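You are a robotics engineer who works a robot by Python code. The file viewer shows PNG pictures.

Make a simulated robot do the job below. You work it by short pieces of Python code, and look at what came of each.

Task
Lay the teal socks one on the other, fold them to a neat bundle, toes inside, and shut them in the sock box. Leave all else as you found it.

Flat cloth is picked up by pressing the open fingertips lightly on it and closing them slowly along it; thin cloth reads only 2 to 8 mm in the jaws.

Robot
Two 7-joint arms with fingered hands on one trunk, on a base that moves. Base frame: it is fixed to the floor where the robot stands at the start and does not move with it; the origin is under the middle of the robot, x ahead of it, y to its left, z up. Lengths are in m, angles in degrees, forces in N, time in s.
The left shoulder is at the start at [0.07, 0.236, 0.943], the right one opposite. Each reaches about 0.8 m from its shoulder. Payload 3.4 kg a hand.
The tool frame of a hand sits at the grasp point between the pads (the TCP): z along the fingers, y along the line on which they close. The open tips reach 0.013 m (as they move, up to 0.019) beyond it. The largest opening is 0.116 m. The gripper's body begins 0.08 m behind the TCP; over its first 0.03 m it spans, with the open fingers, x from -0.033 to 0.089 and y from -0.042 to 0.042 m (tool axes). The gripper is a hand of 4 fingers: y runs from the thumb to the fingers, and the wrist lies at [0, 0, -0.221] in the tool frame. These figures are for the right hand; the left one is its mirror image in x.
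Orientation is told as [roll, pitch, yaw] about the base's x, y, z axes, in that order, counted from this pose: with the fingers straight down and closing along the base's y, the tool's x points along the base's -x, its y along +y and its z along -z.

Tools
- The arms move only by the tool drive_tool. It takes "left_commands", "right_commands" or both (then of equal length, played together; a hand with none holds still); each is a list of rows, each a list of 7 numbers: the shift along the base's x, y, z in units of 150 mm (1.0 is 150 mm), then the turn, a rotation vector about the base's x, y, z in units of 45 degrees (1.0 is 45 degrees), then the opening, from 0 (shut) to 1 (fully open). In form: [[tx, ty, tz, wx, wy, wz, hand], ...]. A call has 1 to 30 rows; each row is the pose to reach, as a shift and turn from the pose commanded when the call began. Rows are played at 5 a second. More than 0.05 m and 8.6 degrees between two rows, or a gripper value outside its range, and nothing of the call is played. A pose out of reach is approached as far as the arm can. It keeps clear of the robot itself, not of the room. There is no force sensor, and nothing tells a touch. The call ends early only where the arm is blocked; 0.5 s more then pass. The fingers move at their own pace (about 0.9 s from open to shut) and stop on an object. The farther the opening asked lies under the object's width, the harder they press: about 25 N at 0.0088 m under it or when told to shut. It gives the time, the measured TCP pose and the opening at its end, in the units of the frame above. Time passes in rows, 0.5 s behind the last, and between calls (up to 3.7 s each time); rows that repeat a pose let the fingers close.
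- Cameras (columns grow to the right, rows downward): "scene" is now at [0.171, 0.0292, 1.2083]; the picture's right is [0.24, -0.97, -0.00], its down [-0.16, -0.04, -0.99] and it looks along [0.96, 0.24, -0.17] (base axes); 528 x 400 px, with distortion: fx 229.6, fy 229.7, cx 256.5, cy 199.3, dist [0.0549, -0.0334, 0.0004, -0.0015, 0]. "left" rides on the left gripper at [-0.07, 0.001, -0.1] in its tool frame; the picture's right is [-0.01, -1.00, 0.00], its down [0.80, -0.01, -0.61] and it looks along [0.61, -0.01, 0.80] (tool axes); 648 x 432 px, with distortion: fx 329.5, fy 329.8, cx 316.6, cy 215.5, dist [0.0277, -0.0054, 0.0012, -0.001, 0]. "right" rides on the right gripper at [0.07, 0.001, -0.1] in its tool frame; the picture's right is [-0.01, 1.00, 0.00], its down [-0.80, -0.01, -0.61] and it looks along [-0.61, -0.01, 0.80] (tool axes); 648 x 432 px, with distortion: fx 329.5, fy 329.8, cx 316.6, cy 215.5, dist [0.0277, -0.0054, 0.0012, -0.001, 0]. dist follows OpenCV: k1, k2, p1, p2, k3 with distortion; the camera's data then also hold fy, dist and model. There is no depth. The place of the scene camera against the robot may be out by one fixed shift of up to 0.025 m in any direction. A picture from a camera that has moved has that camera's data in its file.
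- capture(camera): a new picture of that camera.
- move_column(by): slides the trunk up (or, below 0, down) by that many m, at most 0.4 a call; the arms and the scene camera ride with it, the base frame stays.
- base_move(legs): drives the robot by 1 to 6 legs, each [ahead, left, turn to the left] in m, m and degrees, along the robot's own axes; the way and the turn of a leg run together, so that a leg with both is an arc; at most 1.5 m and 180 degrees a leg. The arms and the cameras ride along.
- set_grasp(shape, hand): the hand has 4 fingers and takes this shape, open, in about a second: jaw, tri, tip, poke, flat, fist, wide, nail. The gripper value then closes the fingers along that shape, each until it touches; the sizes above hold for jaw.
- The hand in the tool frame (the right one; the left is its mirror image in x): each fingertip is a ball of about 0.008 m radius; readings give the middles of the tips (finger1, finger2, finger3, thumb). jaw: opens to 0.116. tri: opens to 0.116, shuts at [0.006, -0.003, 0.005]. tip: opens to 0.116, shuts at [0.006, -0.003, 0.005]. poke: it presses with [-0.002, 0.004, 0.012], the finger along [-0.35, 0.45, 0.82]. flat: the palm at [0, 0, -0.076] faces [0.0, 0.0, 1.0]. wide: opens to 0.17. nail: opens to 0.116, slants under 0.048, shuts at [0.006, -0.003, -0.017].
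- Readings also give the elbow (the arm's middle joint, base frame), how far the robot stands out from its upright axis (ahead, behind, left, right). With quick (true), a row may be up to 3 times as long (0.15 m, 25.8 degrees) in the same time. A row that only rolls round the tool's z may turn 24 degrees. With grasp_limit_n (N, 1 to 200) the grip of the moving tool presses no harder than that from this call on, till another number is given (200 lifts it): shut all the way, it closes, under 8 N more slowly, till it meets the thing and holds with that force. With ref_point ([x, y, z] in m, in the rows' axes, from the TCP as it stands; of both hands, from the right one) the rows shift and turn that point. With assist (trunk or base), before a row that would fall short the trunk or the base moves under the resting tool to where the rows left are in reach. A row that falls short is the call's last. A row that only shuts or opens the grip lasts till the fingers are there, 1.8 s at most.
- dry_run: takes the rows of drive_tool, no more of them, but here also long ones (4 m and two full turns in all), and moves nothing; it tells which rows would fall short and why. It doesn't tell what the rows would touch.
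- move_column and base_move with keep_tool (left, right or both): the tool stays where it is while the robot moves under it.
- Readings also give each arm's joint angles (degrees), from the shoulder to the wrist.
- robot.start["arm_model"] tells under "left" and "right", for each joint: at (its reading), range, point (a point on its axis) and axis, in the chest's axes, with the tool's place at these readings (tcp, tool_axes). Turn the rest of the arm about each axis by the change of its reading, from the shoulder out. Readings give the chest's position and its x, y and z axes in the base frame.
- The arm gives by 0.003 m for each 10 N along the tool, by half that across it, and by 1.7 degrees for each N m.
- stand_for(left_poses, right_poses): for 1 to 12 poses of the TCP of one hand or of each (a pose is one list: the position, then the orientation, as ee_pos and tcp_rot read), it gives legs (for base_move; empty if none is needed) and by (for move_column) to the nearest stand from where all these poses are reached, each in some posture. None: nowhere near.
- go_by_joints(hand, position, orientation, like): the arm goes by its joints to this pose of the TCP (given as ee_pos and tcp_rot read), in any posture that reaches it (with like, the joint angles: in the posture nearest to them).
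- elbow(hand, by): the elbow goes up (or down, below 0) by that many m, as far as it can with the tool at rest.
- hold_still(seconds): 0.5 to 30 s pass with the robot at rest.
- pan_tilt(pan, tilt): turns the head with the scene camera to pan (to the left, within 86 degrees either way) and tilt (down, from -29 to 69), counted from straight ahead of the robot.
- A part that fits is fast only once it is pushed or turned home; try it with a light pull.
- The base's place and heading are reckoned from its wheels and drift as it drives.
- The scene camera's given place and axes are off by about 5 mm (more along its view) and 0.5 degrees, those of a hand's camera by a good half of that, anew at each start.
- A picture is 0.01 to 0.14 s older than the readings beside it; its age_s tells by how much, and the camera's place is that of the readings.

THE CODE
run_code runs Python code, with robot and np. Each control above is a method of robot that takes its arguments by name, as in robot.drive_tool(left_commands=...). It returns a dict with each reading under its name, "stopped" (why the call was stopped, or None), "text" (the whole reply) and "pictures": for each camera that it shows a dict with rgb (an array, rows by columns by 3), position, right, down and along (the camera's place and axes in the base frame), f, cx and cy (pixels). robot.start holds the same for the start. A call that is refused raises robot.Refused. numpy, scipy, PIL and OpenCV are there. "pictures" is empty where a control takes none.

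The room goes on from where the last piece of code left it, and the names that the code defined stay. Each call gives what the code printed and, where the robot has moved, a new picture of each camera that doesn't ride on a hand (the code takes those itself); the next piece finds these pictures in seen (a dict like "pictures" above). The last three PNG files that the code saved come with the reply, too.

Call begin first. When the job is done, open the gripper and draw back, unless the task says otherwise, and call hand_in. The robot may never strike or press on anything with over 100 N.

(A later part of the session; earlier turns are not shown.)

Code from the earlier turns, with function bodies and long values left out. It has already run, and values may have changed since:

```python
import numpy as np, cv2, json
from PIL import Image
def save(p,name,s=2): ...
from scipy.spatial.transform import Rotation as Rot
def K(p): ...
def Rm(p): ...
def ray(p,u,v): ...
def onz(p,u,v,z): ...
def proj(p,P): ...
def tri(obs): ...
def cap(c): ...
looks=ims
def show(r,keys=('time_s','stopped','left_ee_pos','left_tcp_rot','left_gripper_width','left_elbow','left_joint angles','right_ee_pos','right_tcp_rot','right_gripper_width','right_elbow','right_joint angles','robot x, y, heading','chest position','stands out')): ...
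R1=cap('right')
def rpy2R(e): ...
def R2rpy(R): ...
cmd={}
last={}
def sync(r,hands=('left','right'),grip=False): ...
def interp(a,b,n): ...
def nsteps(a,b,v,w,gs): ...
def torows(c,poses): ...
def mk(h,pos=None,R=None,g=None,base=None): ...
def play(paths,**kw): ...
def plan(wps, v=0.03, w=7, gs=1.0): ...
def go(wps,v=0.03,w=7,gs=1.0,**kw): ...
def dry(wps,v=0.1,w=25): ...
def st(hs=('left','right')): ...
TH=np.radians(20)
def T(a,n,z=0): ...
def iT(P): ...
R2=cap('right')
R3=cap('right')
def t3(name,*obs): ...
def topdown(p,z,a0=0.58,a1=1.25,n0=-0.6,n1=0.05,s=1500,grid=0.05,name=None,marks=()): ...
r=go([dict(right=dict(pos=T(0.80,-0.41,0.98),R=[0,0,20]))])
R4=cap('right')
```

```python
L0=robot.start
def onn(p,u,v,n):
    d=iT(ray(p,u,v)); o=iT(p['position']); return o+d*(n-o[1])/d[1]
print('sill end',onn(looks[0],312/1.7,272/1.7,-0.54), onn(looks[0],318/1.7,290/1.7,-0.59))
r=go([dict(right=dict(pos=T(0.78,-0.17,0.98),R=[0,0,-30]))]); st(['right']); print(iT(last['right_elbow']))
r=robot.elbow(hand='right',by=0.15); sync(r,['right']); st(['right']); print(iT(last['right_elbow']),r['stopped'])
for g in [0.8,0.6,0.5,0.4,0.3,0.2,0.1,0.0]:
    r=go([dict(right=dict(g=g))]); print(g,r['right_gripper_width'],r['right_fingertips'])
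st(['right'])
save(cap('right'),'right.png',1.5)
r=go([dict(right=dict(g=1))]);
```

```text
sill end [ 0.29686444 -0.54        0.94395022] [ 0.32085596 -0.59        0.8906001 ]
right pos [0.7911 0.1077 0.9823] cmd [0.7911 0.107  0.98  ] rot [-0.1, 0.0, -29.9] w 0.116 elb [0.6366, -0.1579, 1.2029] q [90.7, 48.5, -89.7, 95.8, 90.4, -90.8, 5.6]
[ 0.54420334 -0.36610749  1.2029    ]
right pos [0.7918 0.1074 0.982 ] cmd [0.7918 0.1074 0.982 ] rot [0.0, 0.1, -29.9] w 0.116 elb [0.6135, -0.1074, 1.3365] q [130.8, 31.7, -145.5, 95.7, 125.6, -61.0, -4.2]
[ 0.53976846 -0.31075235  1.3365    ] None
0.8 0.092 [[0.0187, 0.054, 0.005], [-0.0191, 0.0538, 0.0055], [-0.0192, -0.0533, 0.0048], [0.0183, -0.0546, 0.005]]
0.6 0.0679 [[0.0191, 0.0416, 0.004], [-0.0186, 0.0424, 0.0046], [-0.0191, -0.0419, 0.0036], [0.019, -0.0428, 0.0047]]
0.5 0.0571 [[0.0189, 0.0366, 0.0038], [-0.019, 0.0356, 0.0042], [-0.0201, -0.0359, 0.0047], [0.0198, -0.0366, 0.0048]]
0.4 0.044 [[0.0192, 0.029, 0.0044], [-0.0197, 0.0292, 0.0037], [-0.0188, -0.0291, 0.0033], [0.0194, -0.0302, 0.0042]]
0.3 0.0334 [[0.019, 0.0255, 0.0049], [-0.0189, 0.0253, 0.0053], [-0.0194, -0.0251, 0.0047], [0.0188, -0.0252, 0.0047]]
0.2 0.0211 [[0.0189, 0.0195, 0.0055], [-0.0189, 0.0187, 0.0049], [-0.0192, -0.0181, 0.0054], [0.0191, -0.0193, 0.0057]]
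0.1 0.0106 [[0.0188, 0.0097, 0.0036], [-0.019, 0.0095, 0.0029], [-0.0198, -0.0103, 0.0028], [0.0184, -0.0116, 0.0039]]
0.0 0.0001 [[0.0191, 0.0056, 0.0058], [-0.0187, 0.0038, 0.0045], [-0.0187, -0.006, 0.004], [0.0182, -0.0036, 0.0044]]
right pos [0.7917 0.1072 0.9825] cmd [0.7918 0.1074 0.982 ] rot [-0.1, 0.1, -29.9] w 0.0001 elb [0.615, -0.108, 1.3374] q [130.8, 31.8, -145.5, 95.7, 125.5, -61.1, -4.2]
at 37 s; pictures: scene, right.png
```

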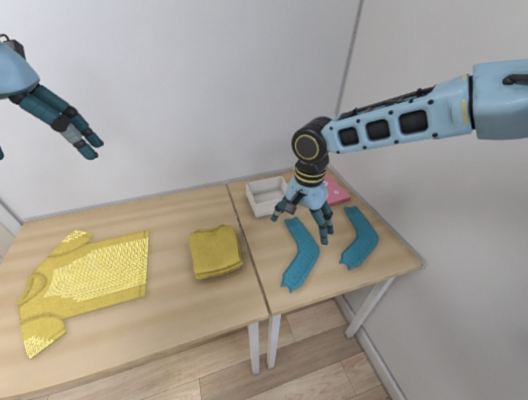

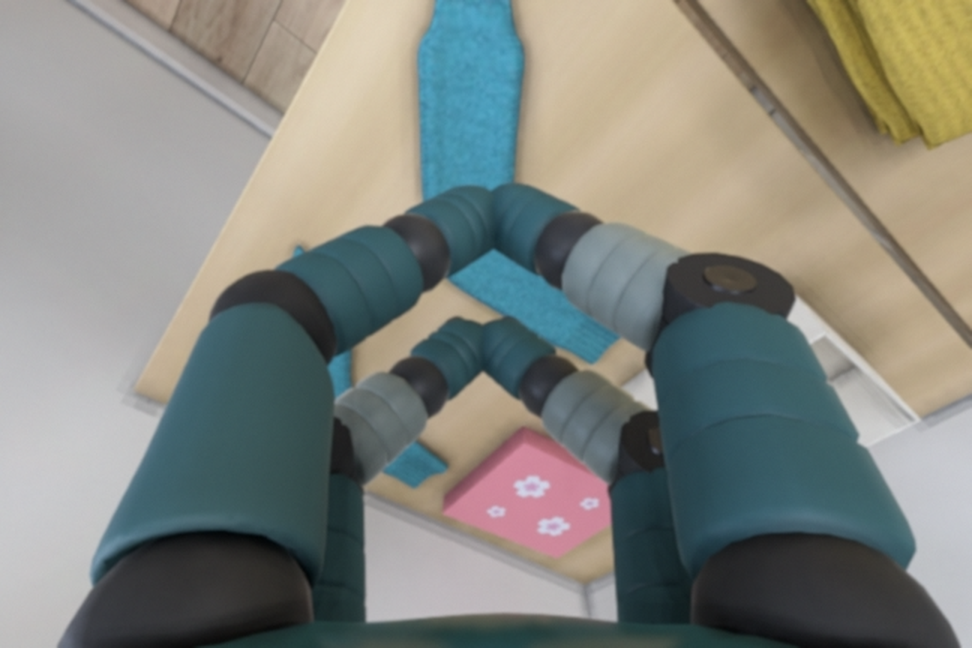

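```python
from scipy.optimize import least_squares
AM=robot.start['arm_model']
def fk(h,q):
    m=AM[h]; Rr=np.eye(3); t=np.zeros(3); pts=[]
    for i in range(7):
        p=np.array(m['point'][i]); ax=np.array(m['axis'][i]); ax/=np.linalg.norm(ax)
        pts.append(Rr@p+t)
        Ri=Rot.from_rotvec(ax*np.radians(q[i]-m['at'][i])).as_matrix()
        t=t+Rr@(p-Ri@p); Rr=Rr@Ri
    return Rr@np.array(m['tcp'])+t, Rr@np.array(m['tool_axes']).T, np.array(pts)
def chest(a,n,hd,z): return T(a,n,z),Rot.from_euler('z',20+hd,degrees=True).as_matrix()
def ik(h,ch,pos,R,q3,q0=None):
    m=AM[h]; rg=np.array(m['range']); c,C=ch
    pl=C.T@(pos-c); Rl=C.T@R
    def f(x):
        q=np.insert(x,2,q3); p,Rr,_=fk(h,q)
        return np.r_[(p-pl)*10,Rot.from_matrix(Rr@Rl.T).as_rotvec()]
    best=None
    for j7 in (0,-100,100):
        x0=np.delete(np.array(q0 if q0 is not None else ([90,45,0,70,90,-90,0] if h=='right' else [90,30,0,70,-90,90,0]),float),2); x0[-1]=j7
        s=least_squares(f,x0,bounds=(np.delete(rg[:,0],2),np.delete(rg[:,1],2)),max_nfev=60)
        if best is None or s.cost<best.cost: best=s
        if s.cost<1e-8: break
    q=np.insert(best.x,2,q3); p,Rr,pts=fk(h,q)
    return q,np.sqrt(2*best.cost),iT(C@pts[3]+c)
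c=np.array(last['chest position']);C=np.array(last['chest axes']).T
p,Rr,pts=fk('right',last['right_joint angles']); print(C@p+c,last['right_ee_pos'],C@pts[3]+c,last['right_elbow'])
for stand in [(0.42,-0.12,-3,1.08),(0.42,-0.12,-3,1.16)]:
  ch=chest(*stand); print(stand)
  for h,pos,yaw in [('right',T(0.96,-0.505,0.76),-79),('right',T(0.96,-0.505,0.88),-79),('left',T(0.78,-0.375,0.76),45)]:
    for q3 in (-30,-60,-90,-120,-145):
        q,e,el=ik(h,ch,pos,rpy2R([0,0,yaw]),q3); print(h,iT(pos).round(2),q.round(0),round(e,3),el.round(3))
# base footprint from the first left picture
```

```text
[0.78987592 0.10700211 0.98345141] [0.7917, 0.1072, 0.9825] [ 0.61618556 -0.10645088  1.33653218] [0.615, -0.108, 1.3374]
(0.42, -0.12, -3, 1.08)
right [ 0.96 -0.51  0.76] [  48.   35.  -30.   66.   46. -101.   14.] 0.0 [ 0.658 -0.512  0.943]
right [ 0.96 -0.51  0.76] [ 61.  45. -60.  66.  68. -90.  21.] 0.0 [ 0.658 -0.545  0.993]
right [ 0.96 -0.51  0.76] [ 78.  48. -90.  66.  87. -79.  24.] 0.0 [ 0.665 -0.554  1.04 ]
right [ 0.96 -0.51  0.76] [  95.   45. -120.   66.  105.  -68.   23.] 0.0 [ 0.677 -0.546  1.087]
right [ 0.96 -0.51  0.76] [ 107.   37. -145.   66.  126.  -59.   18.] 0.0 [ 0.692 -0.522  1.126]
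right [ 0.96 -0.51  0.88] [  60.   37.  -30.   70.   50. -115.   17.] 0.005 [ 0.676 -0.522  0.988]
right [ 0.96 -0.51  0.88] [  74.   47.  -60.   69.   73. -103.   24.] 0.0 [ 0.665 -0.553  1.04 ]
right [ 0.96 -0.51  0.88] [ 92.  50. -90.  69.  91. -92.  25.] 0.0 [ 0.661 -0.562  1.089]
right [ 0.96 -0.51  0.88] [ 110.   47. -120.   69.  108.  -81.   23.] 0.0 [ 0.661 -0.553  1.138]
right [ 0.96 -0.51  0.88] [ 123.   39. -145.   69.  127.  -72.   18.] 0.0 [ 0.667 -0.528  1.181]
left [ 0.78 -0.38  0.76] [  24.  -23.  -30.   73. -146.   91.  -21.] 0.833 [ 0.618 -0.014  0.867]
left [ 0.78 -0.38  0.76] [  43.  -23.  -60.   67. -147.   92.    6.] 0.299 [ 0.668 -0.026  0.913]
left [ 0.78 -0.38  0.76] [  71.  -23.  -90.   59. -110.   78.   20.] 0.181 [ 0.72  -0.033  1.002]
left [ 0.78 -0.38  0.76] [  98.  -23. -120.   67.  -67.   48.   20.] 0.299 [ 0.734 -0.03   1.1  ]
left [ 0.78 -0.38  0.76] [ 109.  -23. -145.   74.   20.   28.  -48.] 0.714 [ 0.732 -0.022  1.14 ]
(0.42, -0.12, -3, 1.16)
right [ 0.96 -0.51  0.76] [ 44.  30. -30.  56.  41. -90.  10.] 0.0 [ 0.656 -0.493  1.003]
right [ 0.96 -0.51  0.76] [ 55.  39. -60.  56.  65. -81.  17.] 0.0 [ 0.662 -0.523  1.043]
right [ 0.96 -0.51  0.76] [ 70.  42. -90.  56.  85. -71.  20.] 0.0 [ 0.675 -0.532  1.085]
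right [ 0.96 -0.51  0.76] [  84.   39. -120.   56.  107.  -60.   19.] 0.0 [ 0.692 -0.524  1.124]
right [ 0.96 -0.51  0.76] [  94.   32. -145.   56.  130.  -52.   13.] 0.0 [ 0.709 -0.502  1.155]
right [ 0.96 -0.51  0.88] [  51.   36.  -30.   68.   47. -106.   16.] 0.0 [ 0.662 -0.518  1.037]
right [ 0.96 -0.51  0.88] [ 65.  46. -60.  68.  70. -94.  23.] 0.0 [ 0.659 -0.55   1.088]
right [ 0.96 -0.51  0.88] [ 83.  50. -90.  68.  88. -84.  25.] 0.0 [ 0.662 -0.559  1.137]
right [ 0.96 -0.51  0.88] [ 101.   46. -120.   68.  106.  -73.   23.] 0.0 [ 0.67  -0.551  1.185]
right [ 0.96 -0.51  0.88] [ 113.   38. -145.   68.  125.  -63.   18.] 0.0 [ 0.683 -0.527  1.226]
left [ 0.78 -0.38  0.76] [  18.  -23.  -30.   67. -153.   79.  -29.] 0.776 [ 0.591 -0.013  0.933]
left [ 0.78 -0.38  0.76] [  34.  -23.  -60.   60. -156.   81.    1.] 0.316 [ 0.64  -0.025  0.968]
left [ 0.78 -0.38  0.76] [  58.  -23.  -90.   53. -122.   71.   16.] 0.223 [ 0.696 -0.031  1.033]
left [ 0.78 -0.38  0.76] [  81.  -23. -120.   60.  -85.   47.   23.] 0.316 [ 0.729 -0.03   1.109]
left [ 0.78 -0.38  0.76] [  94.  -23. -145.   68.   -0.   18.  -39.] 0.669 [ 0.739 -0.022  1.155]
at 37 s; pictures: none, as the robot has not moved
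```

```python
def quick(h,ch,pos):
    # vertical tool, q3=-90 test
    return ik(h,ch,pos,rpy2R([0,0,-79 if h=='right' else 45]),-90)
for sh in (0,0.09):
  for a in (0.42,0.46):
    for n in (-0.1,-0.17):
      for hd in (-12,-22,-32):
        ch=chest(a,n,hd,1.08)
        ql,el,_=quick('left',ch,T(0.78,-0.375+sh,0.76)); qr,er,elb=quick('right',ch,T(0.96,-0.505+sh,0.76)); qr2,er2,elb2=quick('right',ch,T(0.965,-0.255,0.76))
        print(sh,a,n,hd,'L',round(el,2),ql[[1,3]].round(0),'R',round(er,2),qr[[1,3]].round(0),elb.round(2),'R2',round(er2,2),qr2[[1,3]].round(0),elb2.round(2))
```

```text
0 0.42 -0.1 -12 L 0.06 [-23.  51.] R 0.0 [28. 44.] [ 0.66 -0.5   1.03] R2 0.0 [ 6. 51.] [ 0.7  -0.4   1.03]
0 0.42 -0.1 -22 L 0.0 [-10.  63.] R 0.07 [-0. 11.] [ 0.65 -0.42  1.03] R2 0.03 [-23.  14.] [ 0.66 -0.31  1.03]
0 0.42 -0.1 -32 L 0.0 [ 6. 78.] R 0.25 [-10.  11.] [ 0.61 -0.41  1.03] R2 0.23 [-23.  29.] [ 0.62 -0.35  1.03]
0 0.42 -0.17 -12 L 0.0 [-8. 73.] R 0.0 [26. 54.] [ 0.66 -0.56  1.03] R2 0.0 [-7. 41.] [ 0.71 -0.41  1.03]
0 0.42 -0.17 -22 L 0.0 [ 6. 86.] R 0.01 [-7. 11.] [ 0.66 -0.46  1.03] R2 0.11 [-23.  26.] [ 0.66 -0.38  1.03]
0 0.42 -0.17 -32 L 0.0 [21. 98.] R 0.19 [-16.  11.] [ 0.62 -0.45  1.03] R2 0.33 [-23.  38.] [ 0.62 -0.42  1.02]
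0 0.46 -0.1 -12 L 0.04 [-23.  58.] R 0.0 [40. 65.] [ 0.66 -0.54  1.04] R2 0.0 [15. 70.] [ 0.73 -0.44  1.02]
0 0.46 -0.1 -22 L 0.0 [-11.  69.] R 0.0 [17. 42.] [ 0.66 -0.49  1.03] R2 0.0 [-5. 50.] [ 0.7  -0.4   1.02]
0 0.46 -0.1 -32 L 0.0 [ 4. 83.] R 0.09 [-9. 11.] [ 0.65 -0.41  1.03] R2 0.07 [-23.  31.] [ 0.66 -0.35  1.03]
0 0.46 -0.17 -12 L 0.0 [-8. 80.] R 0.0 [36. 72.] [ 0.67 -0.6   1.03] R2 0.0 [ 3. 62.] [ 0.74 -0.46  1.02]
0 0.46 -0.17 -22 L 0.0 [ 5. 91.] R 0.0 [16. 52.] [ 0.66 -0.56  1.03] R2 0.0 [-17.  39.] [ 0.7  -0.4   1.02]
0 0.46 -0.17 -32 L 0.0 [ 18. 102.] R 0.02 [-16.  11.] [ 0.66 -0.45  1.03] R2 0.18 [-23.  41.] [ 0.66 -0.42  1.02]
0.09 0.42 -0.1 -12 L 0.0 [-3. 79.] R 0.0 [25. 56.] [ 0.67 -0.49  1.03] R2 0.0 [ 6. 51.] [ 0.7  -0.4   1.03]
0.09 0.42 -0.1 -22 L 0.0 [11. 92.] R 0.0 [-6. 17.] [ 0.66 -0.39  1.03] R2 0.03 [-23.  14.] [ 0.66 -0.31  1.03]
0.09 0.42 -0.1 -32 L 0.0 [ 25. 103.] R 0.17 [-18.  11.] [ 0.62 -0.37  1.03] R2 0.23 [-23.  29.] [ 0.62 -0.35  1.03]
0.09 0.42 -0.17 -12 L 0.0 [12. 97.] R 0.0 [19. 58.] [ 0.68 -0.53  1.03] R2 0.0 [-7. 41.] [ 0.71 -0.41  1.03]
0.09 0.42 -0.17 -22 L 0.0 [ 25. 108.] R 0.0 [-8. 27.] [ 0.66 -0.45  1.03] R2 0.11 [-23.  26.] [ 0.66 -0.38  1.03]
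0.09 0.42 -0.17 -32 L 0.0 [ 39. 118.] R 0.15 [-23.  14.] [ 0.62 -0.42  1.03] R2 0.33 [-23.  38.] [ 0.62 -0.42  1.02]
0.09 0.46 -0.1 -12 L 0.0 [-4. 86.] R 0.0 [35. 73.] [ 0.68 -0.52  1.03] R2 0.0 [15. 70.] [ 0.73 -0.44  1.02]
0.09 0.46 -0.1 -22 L 0.0 [ 9. 97.] R 0.0 [14. 54.] [ 0.67 -0.48  1.03] R2 0.0 [-5. 50.] [ 0.7  -0.4   1.02]
0.09 0.46 -0.1 -32 L 0.0 [ 22. 107.] R 0.01 [-18.  11.] [ 0.66 -0.37  1.03] R2 0.07 [-23.  31.] [ 0.66 -0.35  1.03]
0.09 0.46 -0.17 -12 L 0.0 [ 11. 104.] R 0.0 [28. 75.] [ 0.7  -0.57  1.03] R2 0.0 [ 3. 62.] [ 0.74 -0.46  1.02]
0.09 0.46 -0.17 -22 L 0.0 [ 23. 113.] R 0.0 [ 8. 57.] [ 0.68 -0.53  1.03] R2 0.0 [-17.  39.] [ 0.7  -0.4   1.02]
0.09 0.46 -0.17 -32 L 0.0 [ 36. 123.] R 0.0 [-18.  23.] [ 0.66 -0.44  1.03] R2 0.18 [-23.  41.] [ 0.66 -0.42  1.02]
at 37 s; pictures: none, as the robot has not moved
```

```python
r=go([dict(right=dict(pos=T(0.80,0.0,1.0),R=[0,0,-10]))]); st(['right']); print(iT(last['right_elbow']))
def stand():
    x,y,h=last['robot x, y, heading']; return np.r_[iT([x,y]),h-20]
def legto(a,n,hd):
    x,y,h=last['robot x, y, heading']; d=T(a,n)[:2]-[x,y]; hr=np.radians(h)
    return [float(d[0]*np.cos(hr)+d[1]*np.sin(hr)),float(-d[0]*np.sin(hr)+d[1]*np.cos(hr)),float(hd+20-h)]
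print(stand())
lg=legto(0.33,-0.10,stand()[2]); print(lg)
r=robot.base_move(legs=[lg,[0,0,-11.5]]); sync(r); st(); print(r['stopped'],stand(),iT(last['right_elbow']))
Lb=cap('left'); save(Lb,'left.png',1.5)
```

```text
right pos [0.7513 0.2745 0.9984] cmd [0.7518 0.2736 1.    ] rot [0.0, 0.2, -10.2] w 0.1158 elb [0.6395, -0.0046, 1.2944] q [114.2, 13.5, -119.8, 78.9, 118.8, -73.2, -6.6]
[ 0.59936014 -0.22304447  1.2944    ]
[ 0.28482596  0.05861894 -1.4       ]
[0.04903595645672667, -0.1574678877320025, 0.0]
left pos [0.8384 0.289  1.2333] cmd [0.8384 0.289  1.2333] rot [0.0, 0.1, 7.0] w 0.116 elb [0.585, 0.4021, 1.3192] q [119.0, 29.8, -88.5, 63.3, -73.6, 115.1, -52.5]
right pos [0.8606 0.0366 0.9983] cmd [0.8606 0.0366 0.9983] rot [0.0, 0.2, -21.6] w 0.1158 elb [0.6944, -0.2137, 1.2961] q [114.1, 13.6, -119.8, 78.9, 118.8, -73.2, -6.6]
None [  0.33106165  -0.09357289 -12.9       ] [ 0.57943285 -0.4383111   1.2961    ]
at 43 s; pictures: scene, left.png
```

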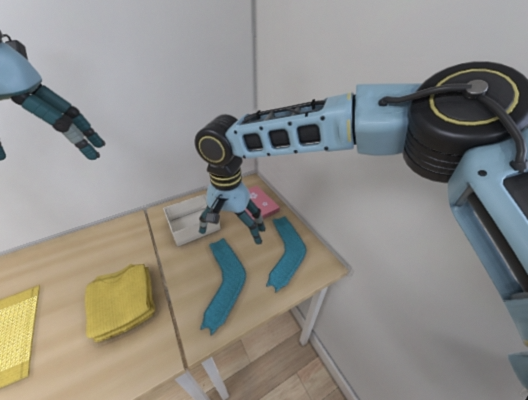

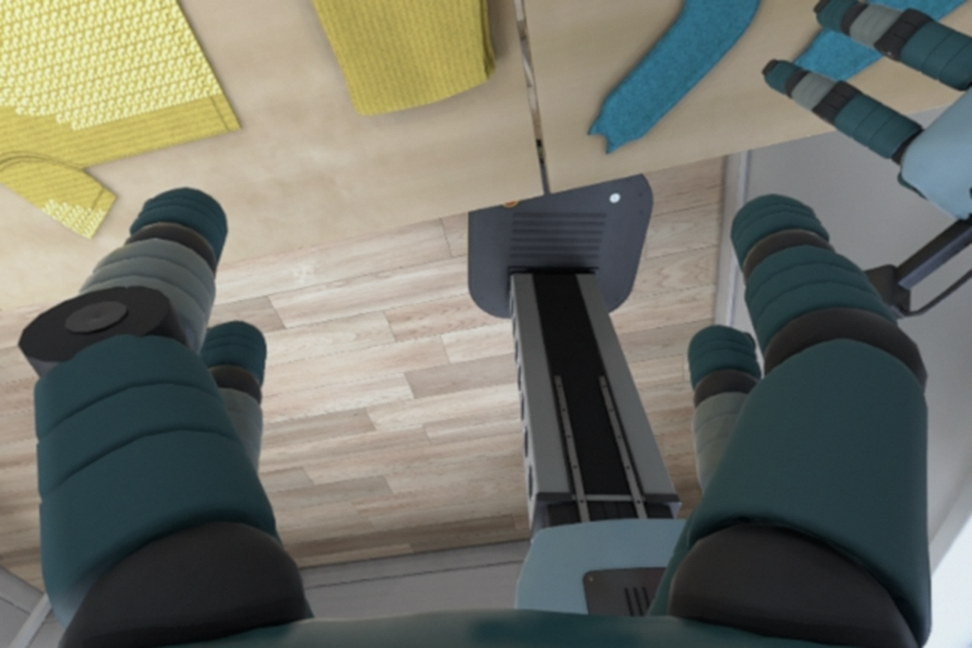

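```python
La=dict(Lb); La.update(position=np.array([0.5945,0.2047,1.0815]),right=np.array([0.0092,-1,0.0013]),down=np.array([-0.7938,-0.0065,0.6081]),along=np.array([-0.6081,-0.0067,-0.7939]))
Lc=dict(La); Lc['position']=La['position']+[0,0,0.25]
X,e=tri([(La,644/1.5,251/1.5),(Lc,615/1.5,198/1.5)]); print(X,e)
for u,v in [(560,210),(466,260),(690,260),(480,225),(672,222)]: print(onz(La,u/1.5,v/1.5,X[2]).round(3))
for z in (0.03,0.1): print(z,[onz(La,u/1.5,v/1.5,z).round(3) for u,v in [(570,178),(485,190),(650,187)]])
r=robot.pan_tilt(pan=0,tilt=69); Sd=cap('scene'); save(Sd,'s.png',2)
```

```text
[ 0.12682161 -0.12747435  0.23789986] [0.0002769735224208566, 0.0002769735224207566]
[0.21  0.044 0.238]
[0.104 0.216 0.238]
[ 0.107 -0.221  0.238]
[0.179 0.19  0.238]
[ 0.188 -0.166  0.238]
0.03 [array([ 0.19 , -0.008,  0.03 ]), array([0.161, 0.177, 0.03 ]), array([ 0.171, -0.187,  0.03 ])]
0.1 [array([0.217, 0.006, 0.1  ]), array([0.19 , 0.179, 0.1  ]), array([ 0.199, -0.161,  0.1  ])]
at 44 s; pictures: scene, s.png
```

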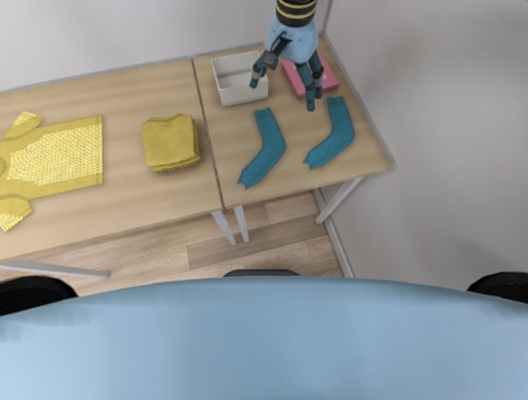

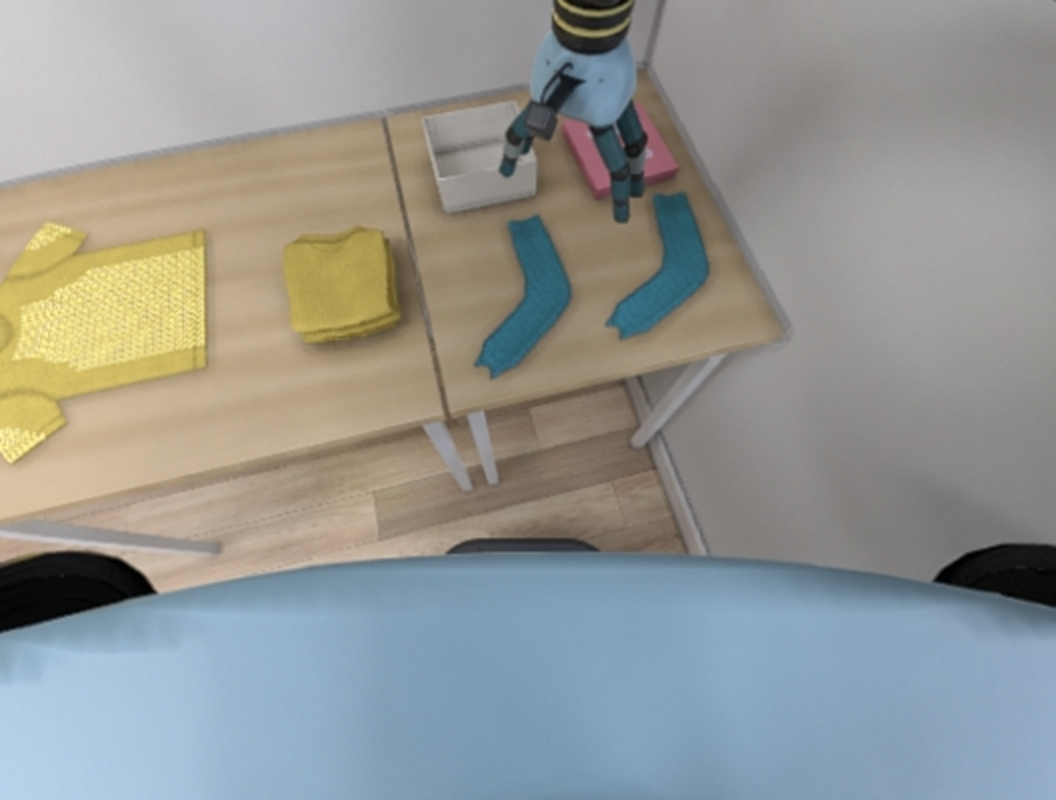

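```python
for stn in [(0.44,-0.11,-16,1.10),(0.44,-0.12,-17,1.10)]:
    ch=chest(*stn)
    for h,p in [('left',T(0.78,-0.375,0.76)),('left',T(0.78,-0.375,0.88)),('left',T(0.76,-0.16,0.76)),('right',T(0.96,-0.505,0.76)),('right',T(0.96,-0.505,0.88)),('right',T(0.965,-0.255,0.76)),('right',T(0.965,-0.255,0.88))]:
        q,e,el=quick(h,ch,p); print(h,iT(p).round(2),round(e,3),q.round(0),el.round(3))
r=go([dict(right=dict(pos=T(0.80,-0.15,1.02)))]); print(iT(last['right_elbow']))
lg=legto(0.44,-0.115,-16.5); print(lg)
r=robot.base_move(legs=[lg]); sync(r); print(r['stopped'],stand(),iT(last['right_elbow']))
r=robot.move_column(by=-0.07); sync(r); st()
r=robot.pan_tilt(pan=-5,tilt=55)
```

```text
left [ 0.78 -0.38  0.76] 0.0 [  70.  -18.  -90.   59. -109.   85.   28.] [ 0.768 -0.072  1.015]
left [ 0.78 -0.38  0.88] 0.0 [ 90. -16. -90.  65. -90.  90.  32.] [ 0.787 -0.07   1.101]
left [ 0.76 -0.16  0.76] 0.0 [  65.   29.  -90.  119. -115.   90.   41.] [0.82  0.139 0.993]
right [ 0.96 -0.51  0.76] 0.0 [ 77.  24. -90.  45.  85. -78.  15.] [ 0.662 -0.507  1.044]
right [ 0.96 -0.51  0.88] 0.0 [ 90.  28. -90.  53.  90. -90.  18.] [ 0.656 -0.525  1.101]
right [ 0.97 -0.26  0.76] 0.0 [ 76.  -0. -90.  50.  79. -81.  43.] [ 0.703 -0.401  1.034]
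right [ 0.97 -0.26  0.88] 0.0 [ 90.   3. -90.  57.  90. -90.  47.] [ 0.707 -0.418  1.101]
left [ 0.78 -0.38  0.76] 0.0 [  70.  -13.  -90.   64. -109.   86.   30.] [ 0.781 -0.072  1.013]
left [ 0.78 -0.38  0.88] 0.0 [ 90. -12. -90.  70. -90.  90.  34.] [ 0.799 -0.071  1.101]
left [ 0.76 -0.16  0.76] 0.0 [  64.   32.  -90.  122. -115.   90.   42.] [0.822 0.138 0.995]
right [ 0.96 -0.51  0.76] 0.0 [ 77.  21. -90.  44.  85. -79.  16.] [ 0.662 -0.511  1.044]
right [ 0.96 -0.51  0.88] 0.0 [ 90.  26. -90.  52.  90. -90.  19.] [ 0.656 -0.529  1.101]
right [ 0.97 -0.26  0.76] 0.0 [ 76.  -4. -90.  46.  79. -81.  43.] [ 0.7   -0.397  1.034]
right [ 0.97 -0.26  0.88] 0.0 [ 90.  -1. -90.  54.  90. -90.  46.] [ 0.706 -0.415  1.101]
[ 0.59949665 -0.36856725  1.3014    ]
[0.11097248353535133, 0.003434182353988258, -3.5999999999999996]
None [  0.43518235  -0.12210496 -16.5       ] [ 0.68848347 -0.40797938  1.3034    ]
left pos [0.963  0.2718 1.164 ] cmd [0.963  0.2718 1.164 ] rot [-0.1, 0.1, 3.6] w 0.116 elb [0.7177, 0.3983, 1.2504] q [119.1, 29.6, -88.7, 62.9, -73.5, 115.1, -52.7]
right pos [0.9195 0.1198 0.9494] cmd [0.9195 0.1198 0.9494] rot [0.0, 0.2, -25.0] w 0.1158 elb [0.7849, -0.1524, 1.2324] q [115.1, -0.8, -114.2, 73.7, 121.9, -75.9, 3.7]
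at 50 s; pictures: scene
```

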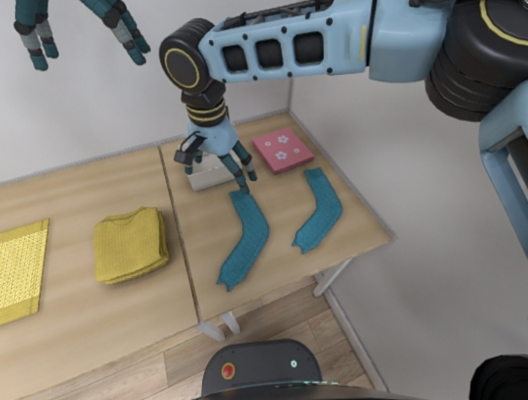

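```python
r=go([dict(right=dict(pos=T(0.90,-0.30,0.93),R=[0,0,-40]))]); R5=cap('right'); save(R5,'right5.png',1.5); print(iT(last['right_elbow']))
r=go([dict(right=dict(pos=T(0.90,-0.375,0.85),R=[0,0,-70],g=0.5))]); print(iT(last['right_elbow']))
r=go([dict(right=dict(pos=T(0.90,-0.375,0.778)))],v=0.02); st(['right'])
for z in np.arange(0.774,0.7519,-0.002):
    r=go([dict(right=dict(pos=T(0.90,-0.375,z)))])
    ft=np.array(r['right_fingertips']); print(round(z,4),r['right_ee_pos'],r['right_tcp_rot'],round(r['right_ee_pos'][2]-z,4),ft[:,2],np.abs(ft[:,1]).mean().round(4),r['chest position'][2])
    if z==0.774: d0=r['right_ee_pos'][2]-z; z0=ft[:,2].mean()
    if (r['right_ee_pos'][2]-z-d0)+(z0-ft[:,2].mean())>0.0035: break
save(cap('right'),'right.png',1.5)
r=go([dict(right=dict(pos=T(0.90,-0.375,0.80)))],v=0.02); st(['right'])
```

```text
[ 0.66619827 -0.47797888  1.238     ]
[ 0.65639404 -0.52304336  1.193     ]
right pos [ 0.9751 -0.0455  0.7794] cmd [ 0.974  -0.0446  0.778 ] rot [0.1, -0.2, -70.1] w 0.0579 elb [0.8044, -0.2582, 1.1451] q [96.5, 21.2, -123.7, 80.4, 102.3, -60.5, 37.9]
0.774 [0.9743, -0.0453, 0.775] [0.1, -0.2, -70.1] 0.001 [0.0043 0.0045 0.0051 0.0048] 0.0366 1.1318
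0.772 [0.9758, -0.0448, 0.7731] [0.1, -0.2, -70.1] 0.0011 [0.0043 0.0045 0.0051 0.0048] 0.0366 1.1318
0.77 [0.9758, -0.0448, 0.7719] [0.1, -0.2, -70.1] 0.0019 [0.0043 0.0045 0.0051 0.0048] 0.0366 1.1318
0.768 [0.9751, -0.0448, 0.7692] [0.1, -0.2, -70.0] 0.0012 [0.0043 0.0045 0.0051 0.0048] 0.0366 1.1318
0.766 [0.9736, -0.0445, 0.7676] [0.1, -0.2, -70.1] 0.0016 [0.0043 0.0045 0.0051 0.0048] 0.0366 1.1318
0.764 [0.974, -0.0454, 0.7659] [0.1, -0.2, -70.0] 0.0019 [0.0043 0.0045 0.0051 0.0048] 0.0366 1.1318
0.762 [0.974, -0.0445, 0.7629] [0.1, -0.2, -70.0] 0.0009 [0.0043 0.0045 0.0051 0.0048] 0.0366 1.1318
0.76 [0.9746, -0.0447, 0.7607] [0.1, -0.2, -70.0] 0.0007 [0.0043 0.0045 0.0051 0.0048] 0.0366 1.1318
0.758 [0.9751, -0.0442, 0.7589] [0.1, -0.2, -70.1] 0.0009 [0.0043 0.0045 0.0051 0.0048] 0.0366 1.1318
0.756 [0.9749, -0.0458, 0.7567] [0.1, -0.2, -70.1] 0.0007 [0.0043 0.0045 0.0051 0.0048] 0.0366 1.1318
0.754 [0.9759, -0.0441, 0.7563] [0.1, -0.2, -70.1] 0.0023 [0.0043 0.0045 0.0051 0.0048] 0.0366 1.1318
0.752 [0.9753, -0.0438, 0.754] [0.1, -0.2, -70.1] 0.002 [0.0043 0.0045 0.0051 0.0048] 0.0366 1.1318
right pos [ 0.9741 -0.0449  0.8016] cmd [ 0.974  -0.0446  0.8   ] rot [0.2, -0.1, -70.0] w 0.0579 elb [0.7994, -0.2624, 1.1573] q [97.9, 22.7, -122.1, 82.3, 102.0, -62.5, 38.4]
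at 63 s; pictures: scene, right5.png, right.png
```

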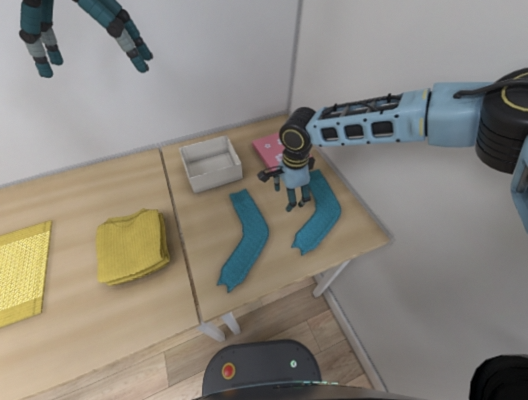

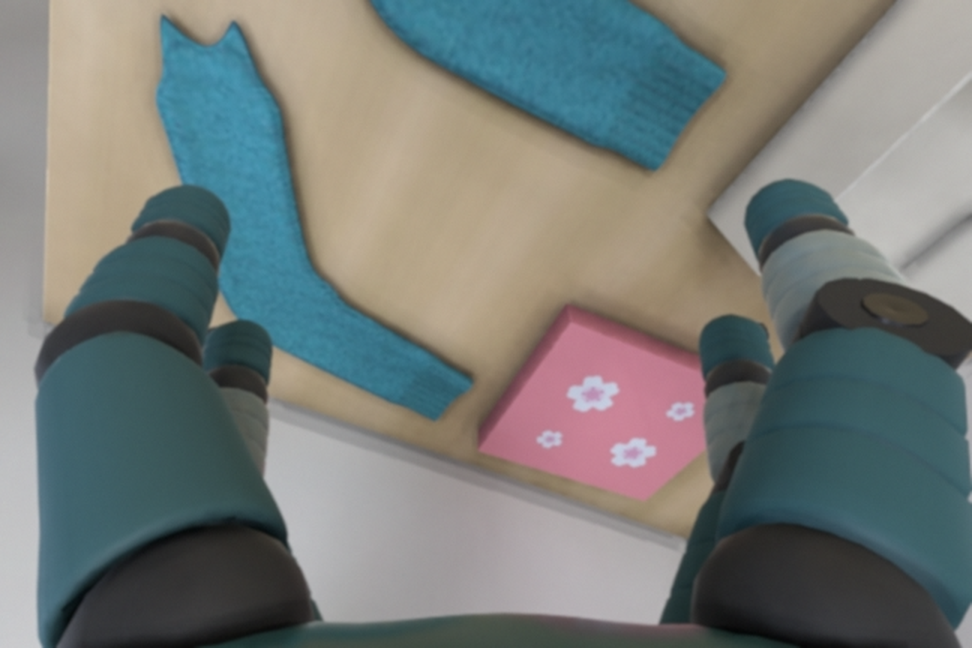

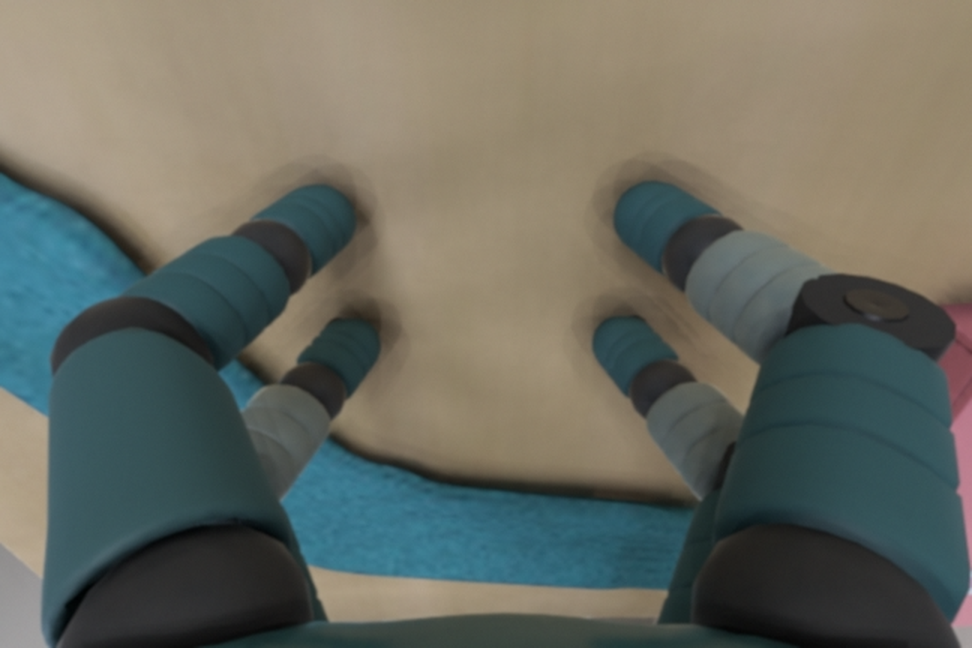

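```python
r=go([dict(right=dict(pos=T(0.90,-0.375,0.758)))],v=0.015); st(['right'])
for z in np.arange(0.756,0.7419,-0.0015):
    r=go([dict(right=dict(pos=T(0.90,-0.375,z)))])
    ft=np.array(r['right_fingertips']); print(round(z,4),r['right_ee_pos'],r['right_tcp_rot'],round(r['right_ee_pos'][2]-z,4),ft[:,2],np.abs(ft[:,1]).mean().round(4),r['chest position'][2])
    if (r['right_ee_pos'][2]-z-0.0012)+(0.0047-ft[:,2].mean())>0.0035: break
save(cap('right'),'right.png',1.5)
r=go([dict(right=dict(pos=T(0.90,-0.375,0.80)))],v=0.02); st(['right'])
for u,v in [(280,415),(480,482),(680,548),(280,402),(680,536)]: print(iT(onz(R5,u/1.5,v/1.5,0.74)))
```

```text
right pos [ 0.9747 -0.0464  0.7598] cmd [ 0.974  -0.0446  0.758 ] rot [0.1, -0.2, -70.0] w 0.0579 elb [0.8034, -0.2511, 1.132] q [92.3, 20.8, -122.8, 78.0, 99.4, -59.3, 37.8]
0.756 [0.9735, -0.0456, 0.7572] [0.1, -0.2, -70.1] 0.0012 [0.0043 0.0045 0.0051 0.0048] 0.0366 1.1373
0.7545 [0.9743, -0.0468, 0.7547] [0.1, -0.2, -70.0] 0.0002 [0.0043 0.0045 0.0051 0.0048] 0.0366 1.1373
0.753 [0.9743, -0.0463, 0.7538] [0.1, -0.2, -70.0] 0.0008 [0.0043 0.0045 0.0051 0.0048] 0.0366 1.1373
0.7515 [0.9743, -0.0463, 0.7538] [0.1, -0.1, -70.0] 0.0023 [0.0043 0.0045 0.0051 0.0048] 0.0366 1.1374
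0.75 [0.9743, -0.0463, 0.7537] [0.1, -0.1, -70.0] 0.0037 [0.0043 0.0045 0.0051 0.0048] 0.0366 1.1374
0.7485 [0.9748, -0.0458, 0.7517] [0.1, -0.1, -70.0] 0.0032 [0.0034 0.0039 0.0044 0.0033] 0.037 1.1367
0.747 [0.9751, -0.0456, 0.752] [0.1, 0.0, -70.1] 0.005 [0.0051 0.0055 0.0053 0.005 ] 0.0368 1.1374
0.7455 [0.9751, -0.0456, 0.7519] [0.2, -0.1, -70.1] 0.0064 [0.0051 0.0055 0.0045 0.004 ] 0.0371 1.1374
right pos [ 0.9759 -0.0443  0.8014] cmd [ 0.974  -0.0446  0.8   ] rot [0.1, -0.2, -70.1] w 0.0578 elb [0.8025, -0.2612, 1.1594] q [97.3, 22.8, -121.4, 82.0, 101.3, -62.9, 38.4]
[ 0.87763301 -0.6031415   0.74      ]
[ 1.07476993 -0.60140326  0.74      ]
[ 1.32847405 -0.59484027  0.74      ]
[ 0.87302969 -0.58740522  0.74      ]
[ 1.31104673 -0.57635557  0.74      ]
at 70 s; pictures: scene, right.png
```

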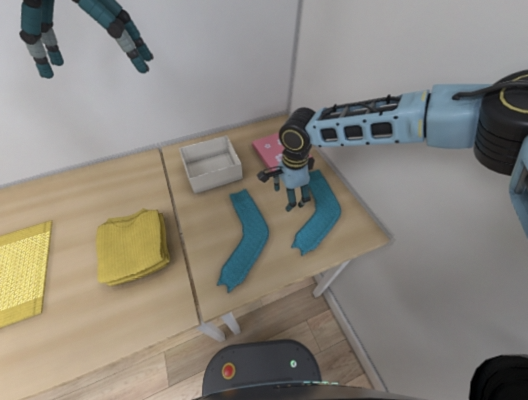

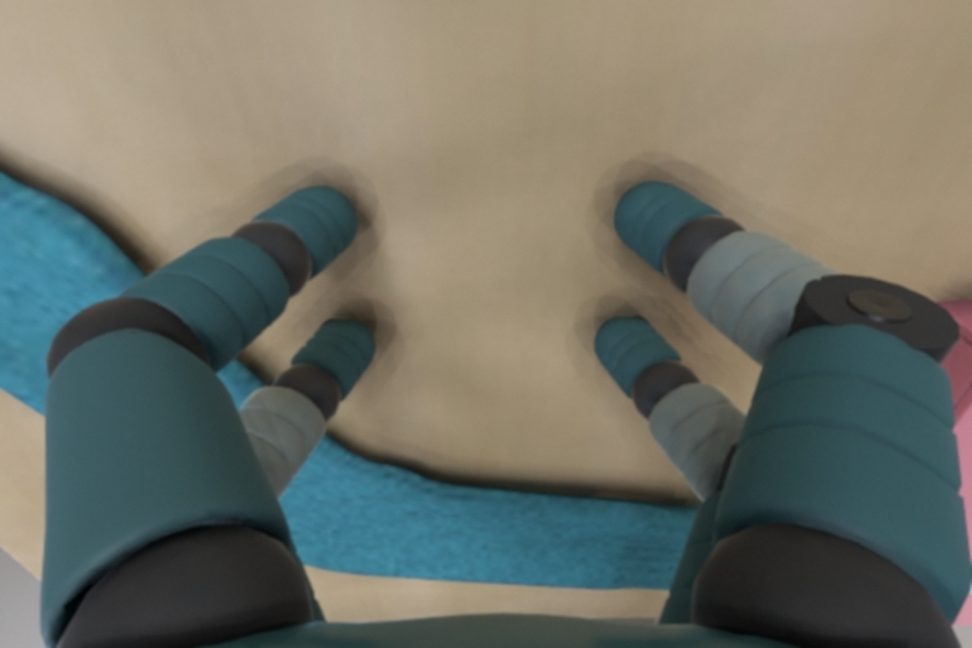

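```python
ZT=0.7405
r=go([dict(right=dict(pos=T(0.93,-0.36,0.86),g=1.0))]); print(iT(last['right_elbow']))
R6=cap('right')
def RT(yaw,tx=0,ty=0):
    # yaw in table frame, then tilts about tool x / y
    return rpy2R([0,0,yaw+20])@Rot.from_euler('xy',[tx,ty],degrees=True).as_matrix()
wp=[dict(left=dict(pos=T(0.85,-0.10,1.02),R=RT(-10,0,-25)))]
print(RT(-10,0,-25)[:,2]); print(dry(wp))
```

```text
[ 0.67465758 -0.50297988  1.1763    ]
[ 0.41619774  0.07338689 -0.90630779]
every row is in reach
left fingertips at the last pose, as now bent (base frame): [[0.839, 0.265, 1.023], [0.805, 0.259, 1.007], [0.828, 0.129, 1.007], [0.862, 0.135, 1.023]]
at 71 s; pictures: scene
```

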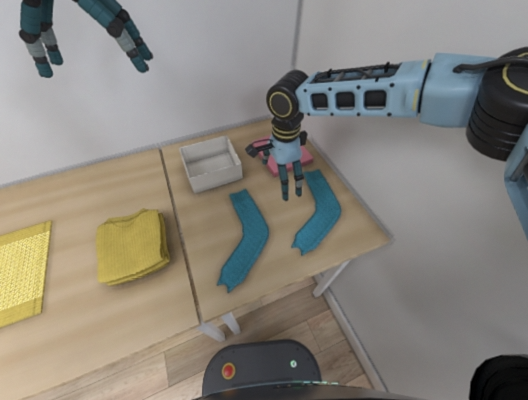

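```python
r=go([dict(left=dict(pos=T(0.87,-0.14,1.0),R=RT(-10,0,-25)))]); st()
L1=cap('left'); S2=cap('scene')
kw=dict(a0=0.66,a1=1.25,n0=-0.62,n1=-0.05,s=1400)
topdown(L1,ZT+0.004,name='tdL.png',**kw); topdown(R5,ZT+0.004,name='tdR.png',**kw); topdown(S2,ZT+0.004,name='tdS.png',**kw);
```

```text
left pos [0.8648 0.1666 1.0011] cmd [0.8654 0.166  1.    ] rot [0.2, -24.8, 10.1] w 0.116 elb [0.7022, 0.4442, 1.2241] q [114.3, 40.9, -99.4, 129.5, -96.5, 85.7, 4.9]
right pos [ 0.9964 -0.0214  0.8604] cmd [ 0.997  -0.0202  0.86  ] rot [0.1, -0.2, -70.0] w 0.1161 elb [0.806, -0.2419, 1.1763] q [101.5, 18.5, -117.4, 75.5, 107.0, -70.3, 35.2]
at 74 s; pictures: scene, tdL.png, tdR.png, tdS.png
```

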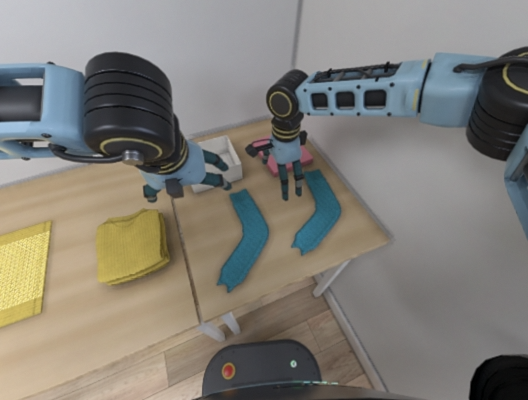

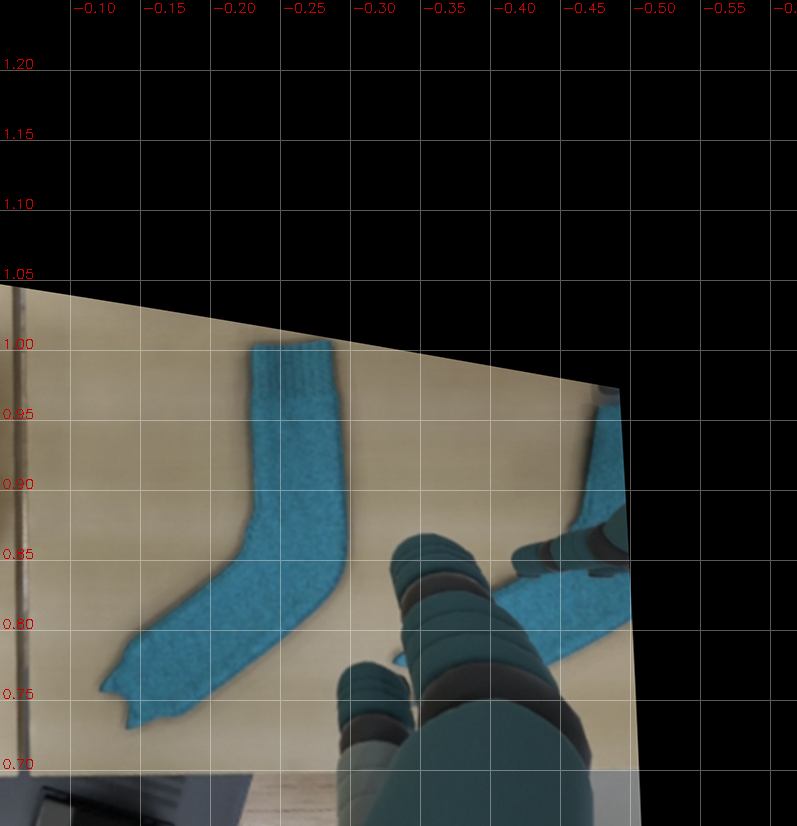

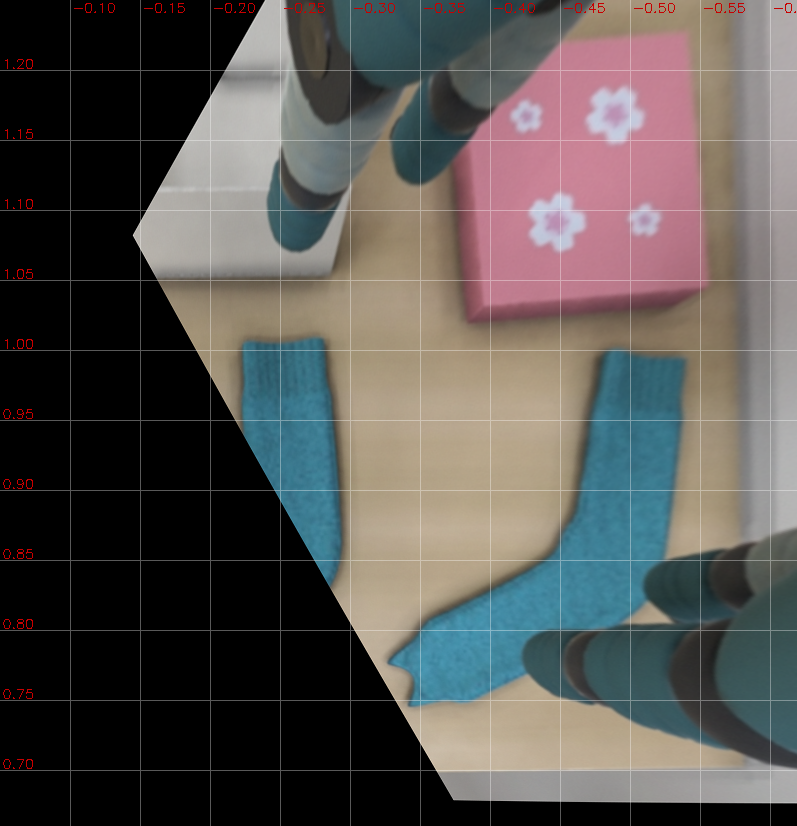

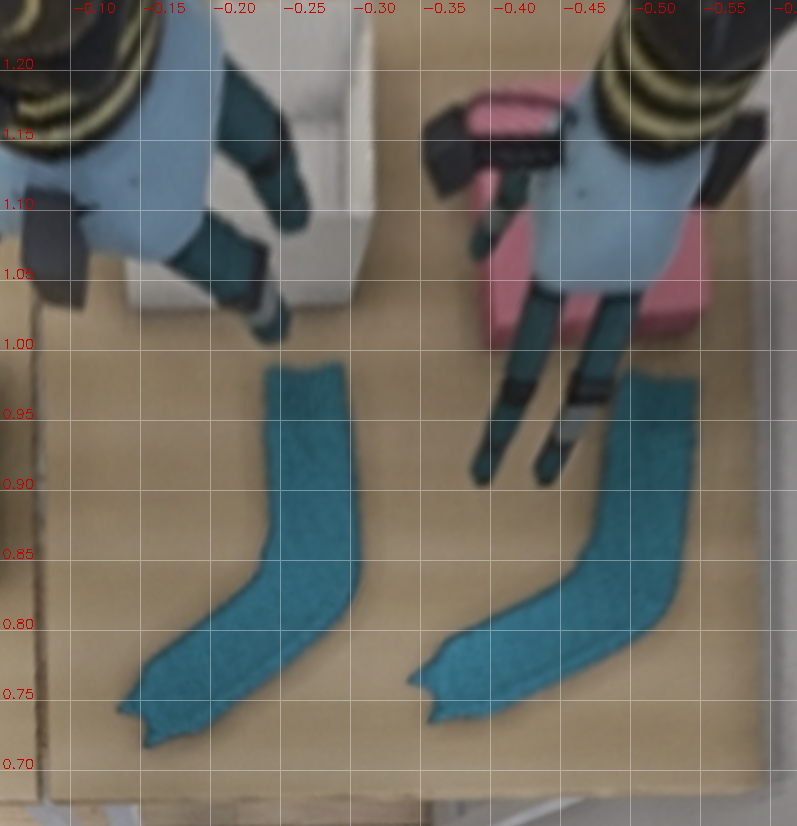

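```python
def u2(deg): return np.array([np.cos(np.radians(deg)),np.sin(np.radians(deg))])
cuffB=np.array([0.997,-0.511]); toeB=np.array([0.762,-0.336]); cuffA=np.array([1.0075,-0.255]); toeA=np.array([0.744,-0.1295])
gR=cuffB-0.038*u2(-9); gL=toeB+0.052*u2(-63); print(gR,gL)
SOFF=T(0.016,0.013,0)
def scene():
    p=cap('scene'); p['position']=p['position']+SOFF; return p
wp=[dict(right=dict(pos=T(*gR,0.81),R=RT(-99),g=0.35))]
print(dry(wp))
r=go([dict(right=dict(pos=T(0.95,-0.44,0.83),R=RT(-95),g=0.35))]); print(iT(last['right_elbow'])); st(['right'])
r=robot.elbow(hand='right',by=0.03); print(iT(r['right_elbow']))
r=go(wp); print(iT(last['right_elbow'])); st(['right'])
wp=[dict(left=dict(pos=T(0.82,-0.24,0.90),R=RT(15),g=0.35)),dict(left=dict(pos=T(*gL,0.81),R=RT(27)))]
print(dry(wp))
```

```text
[ 0.95946784 -0.50505549] [ 0.78560751 -0.38233234]
every row is in reach
right fingertips at the last pose, as now bent (base frame): [[1.136, -0.115, 0.806], [1.143, -0.153, 0.806], [1.013, -0.178, 0.806], [1.006, -0.141, 0.806]]
[ 0.66552944 -0.5151945   1.15      ]
right pos [ 1.0446 -0.0878  0.8308] cmd [ 1.0432 -0.0885  0.83  ] rot [0.0, 0.1, -75.0] w 0.0467 elb [0.8016, -0.2565, 1.15] q [97.2, 21.3, -119.4, 63.2, 109.0, -69.5, 25.4]
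[ 0.67277232 -0.49324819  1.1822    ]
[ 0.67049392 -0.51295755  1.1406    ]
right pos [ 1.0753 -0.1478  0.8105] cmd [ 1.0743 -0.1464  0.81  ] rot [0.1, 0.1, -78.9] w 0.0402 elb [0.8055, -0.2527, 1.1406] q [96.5, 20.1, -128.5, 51.1, 119.3, -66.7, 15.4]
every row is in reach
left fingertips at the last pose, as now bent (base frame): [[0.833, -0.032, 0.805], [0.807, -0.059, 0.805], [0.903, -0.149, 0.804], [0.929, -0.122, 0.804]]
at 78 s; pictures: scene
```

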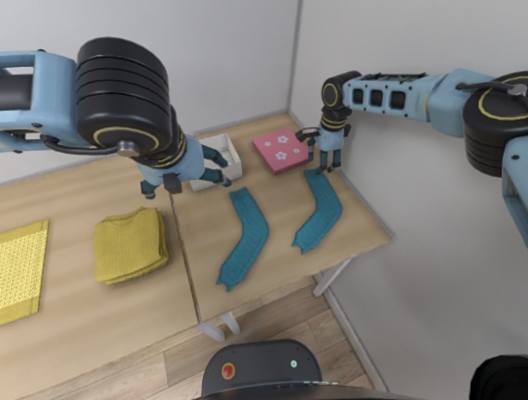

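```python
r=go(wp); st()
r=go([dict(left=dict(pos=T(*gL,0.785)),right=dict(pos=T(*gR,0.785)))],v=0.015); st(); print(iT(last['right_elbow']))
def tipmarks(h,p,z):
    P=np.array(last[h+'_fingertips'])@rpy2R(last[h+'_tcp_rot']).T+np.array(last[h+'_ee_pos']); P[:,2]=z
    return proj(p,P)
def handpic(h,z=None,name=None,s=1.5):
    p=cap(h); im=cv2.resize(p['rgb'],None,fx=s,fy=s,interpolation=cv2.INTER_CUBIC)
    if z is not None:
        for u,v in tipmarks(h,p,z): cv2.circle(im,(int(u*s),int(v*s)),4,(255,0,0),-1)
    Image.fromarray(im).save(name or h+'.png'); return p
Lp=handpic('left',ZT+0.004); Rp=handpic('right',ZT+0.004)
```

```text
left pos [ 0.8672 -0.091   0.8096] cmd [ 0.869  -0.0906  0.81  ] rot [0.1, 0.1, 47.0] w 0.0389 elb [0.7647, 0.1882, 1.103] q [86.1, -16.0, -104.5, 63.8, -87.6, 76.2, 33.4]
right pos [ 1.0747 -0.1488  0.8102] cmd [ 1.0743 -0.1464  0.81  ] rot [0.2, 0.1, -78.9] w 0.0402 elb [0.8061, -0.2505, 1.1392] q [96.5, 20.3, -128.3, 51.4, 119.1, -66.6, 15.6]
left pos [ 0.8675 -0.0919  0.7842] cmd [ 0.869  -0.0906  0.785 ] rot [0.1, 0.1, 47.0] w 0.0389 elb [0.7626, 0.1834, 1.0914] q [83.3, -17.0, -106.6, 61.4, -88.9, 74.1, 32.6]
right pos [ 1.0752 -0.147   0.7852] cmd [ 1.0743 -0.1464  0.785 ] rot [0.2, 0.1, -78.9] w 0.0402 elb [0.8053, -0.2478, 1.1226] q [92.8, 19.1, -127.7, 48.6, 118.1, -64.9, 15.0]
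[ 0.67198188 -0.50828465  1.1226    ]
at 83 s; pictures: scene, left.png, right.png
```

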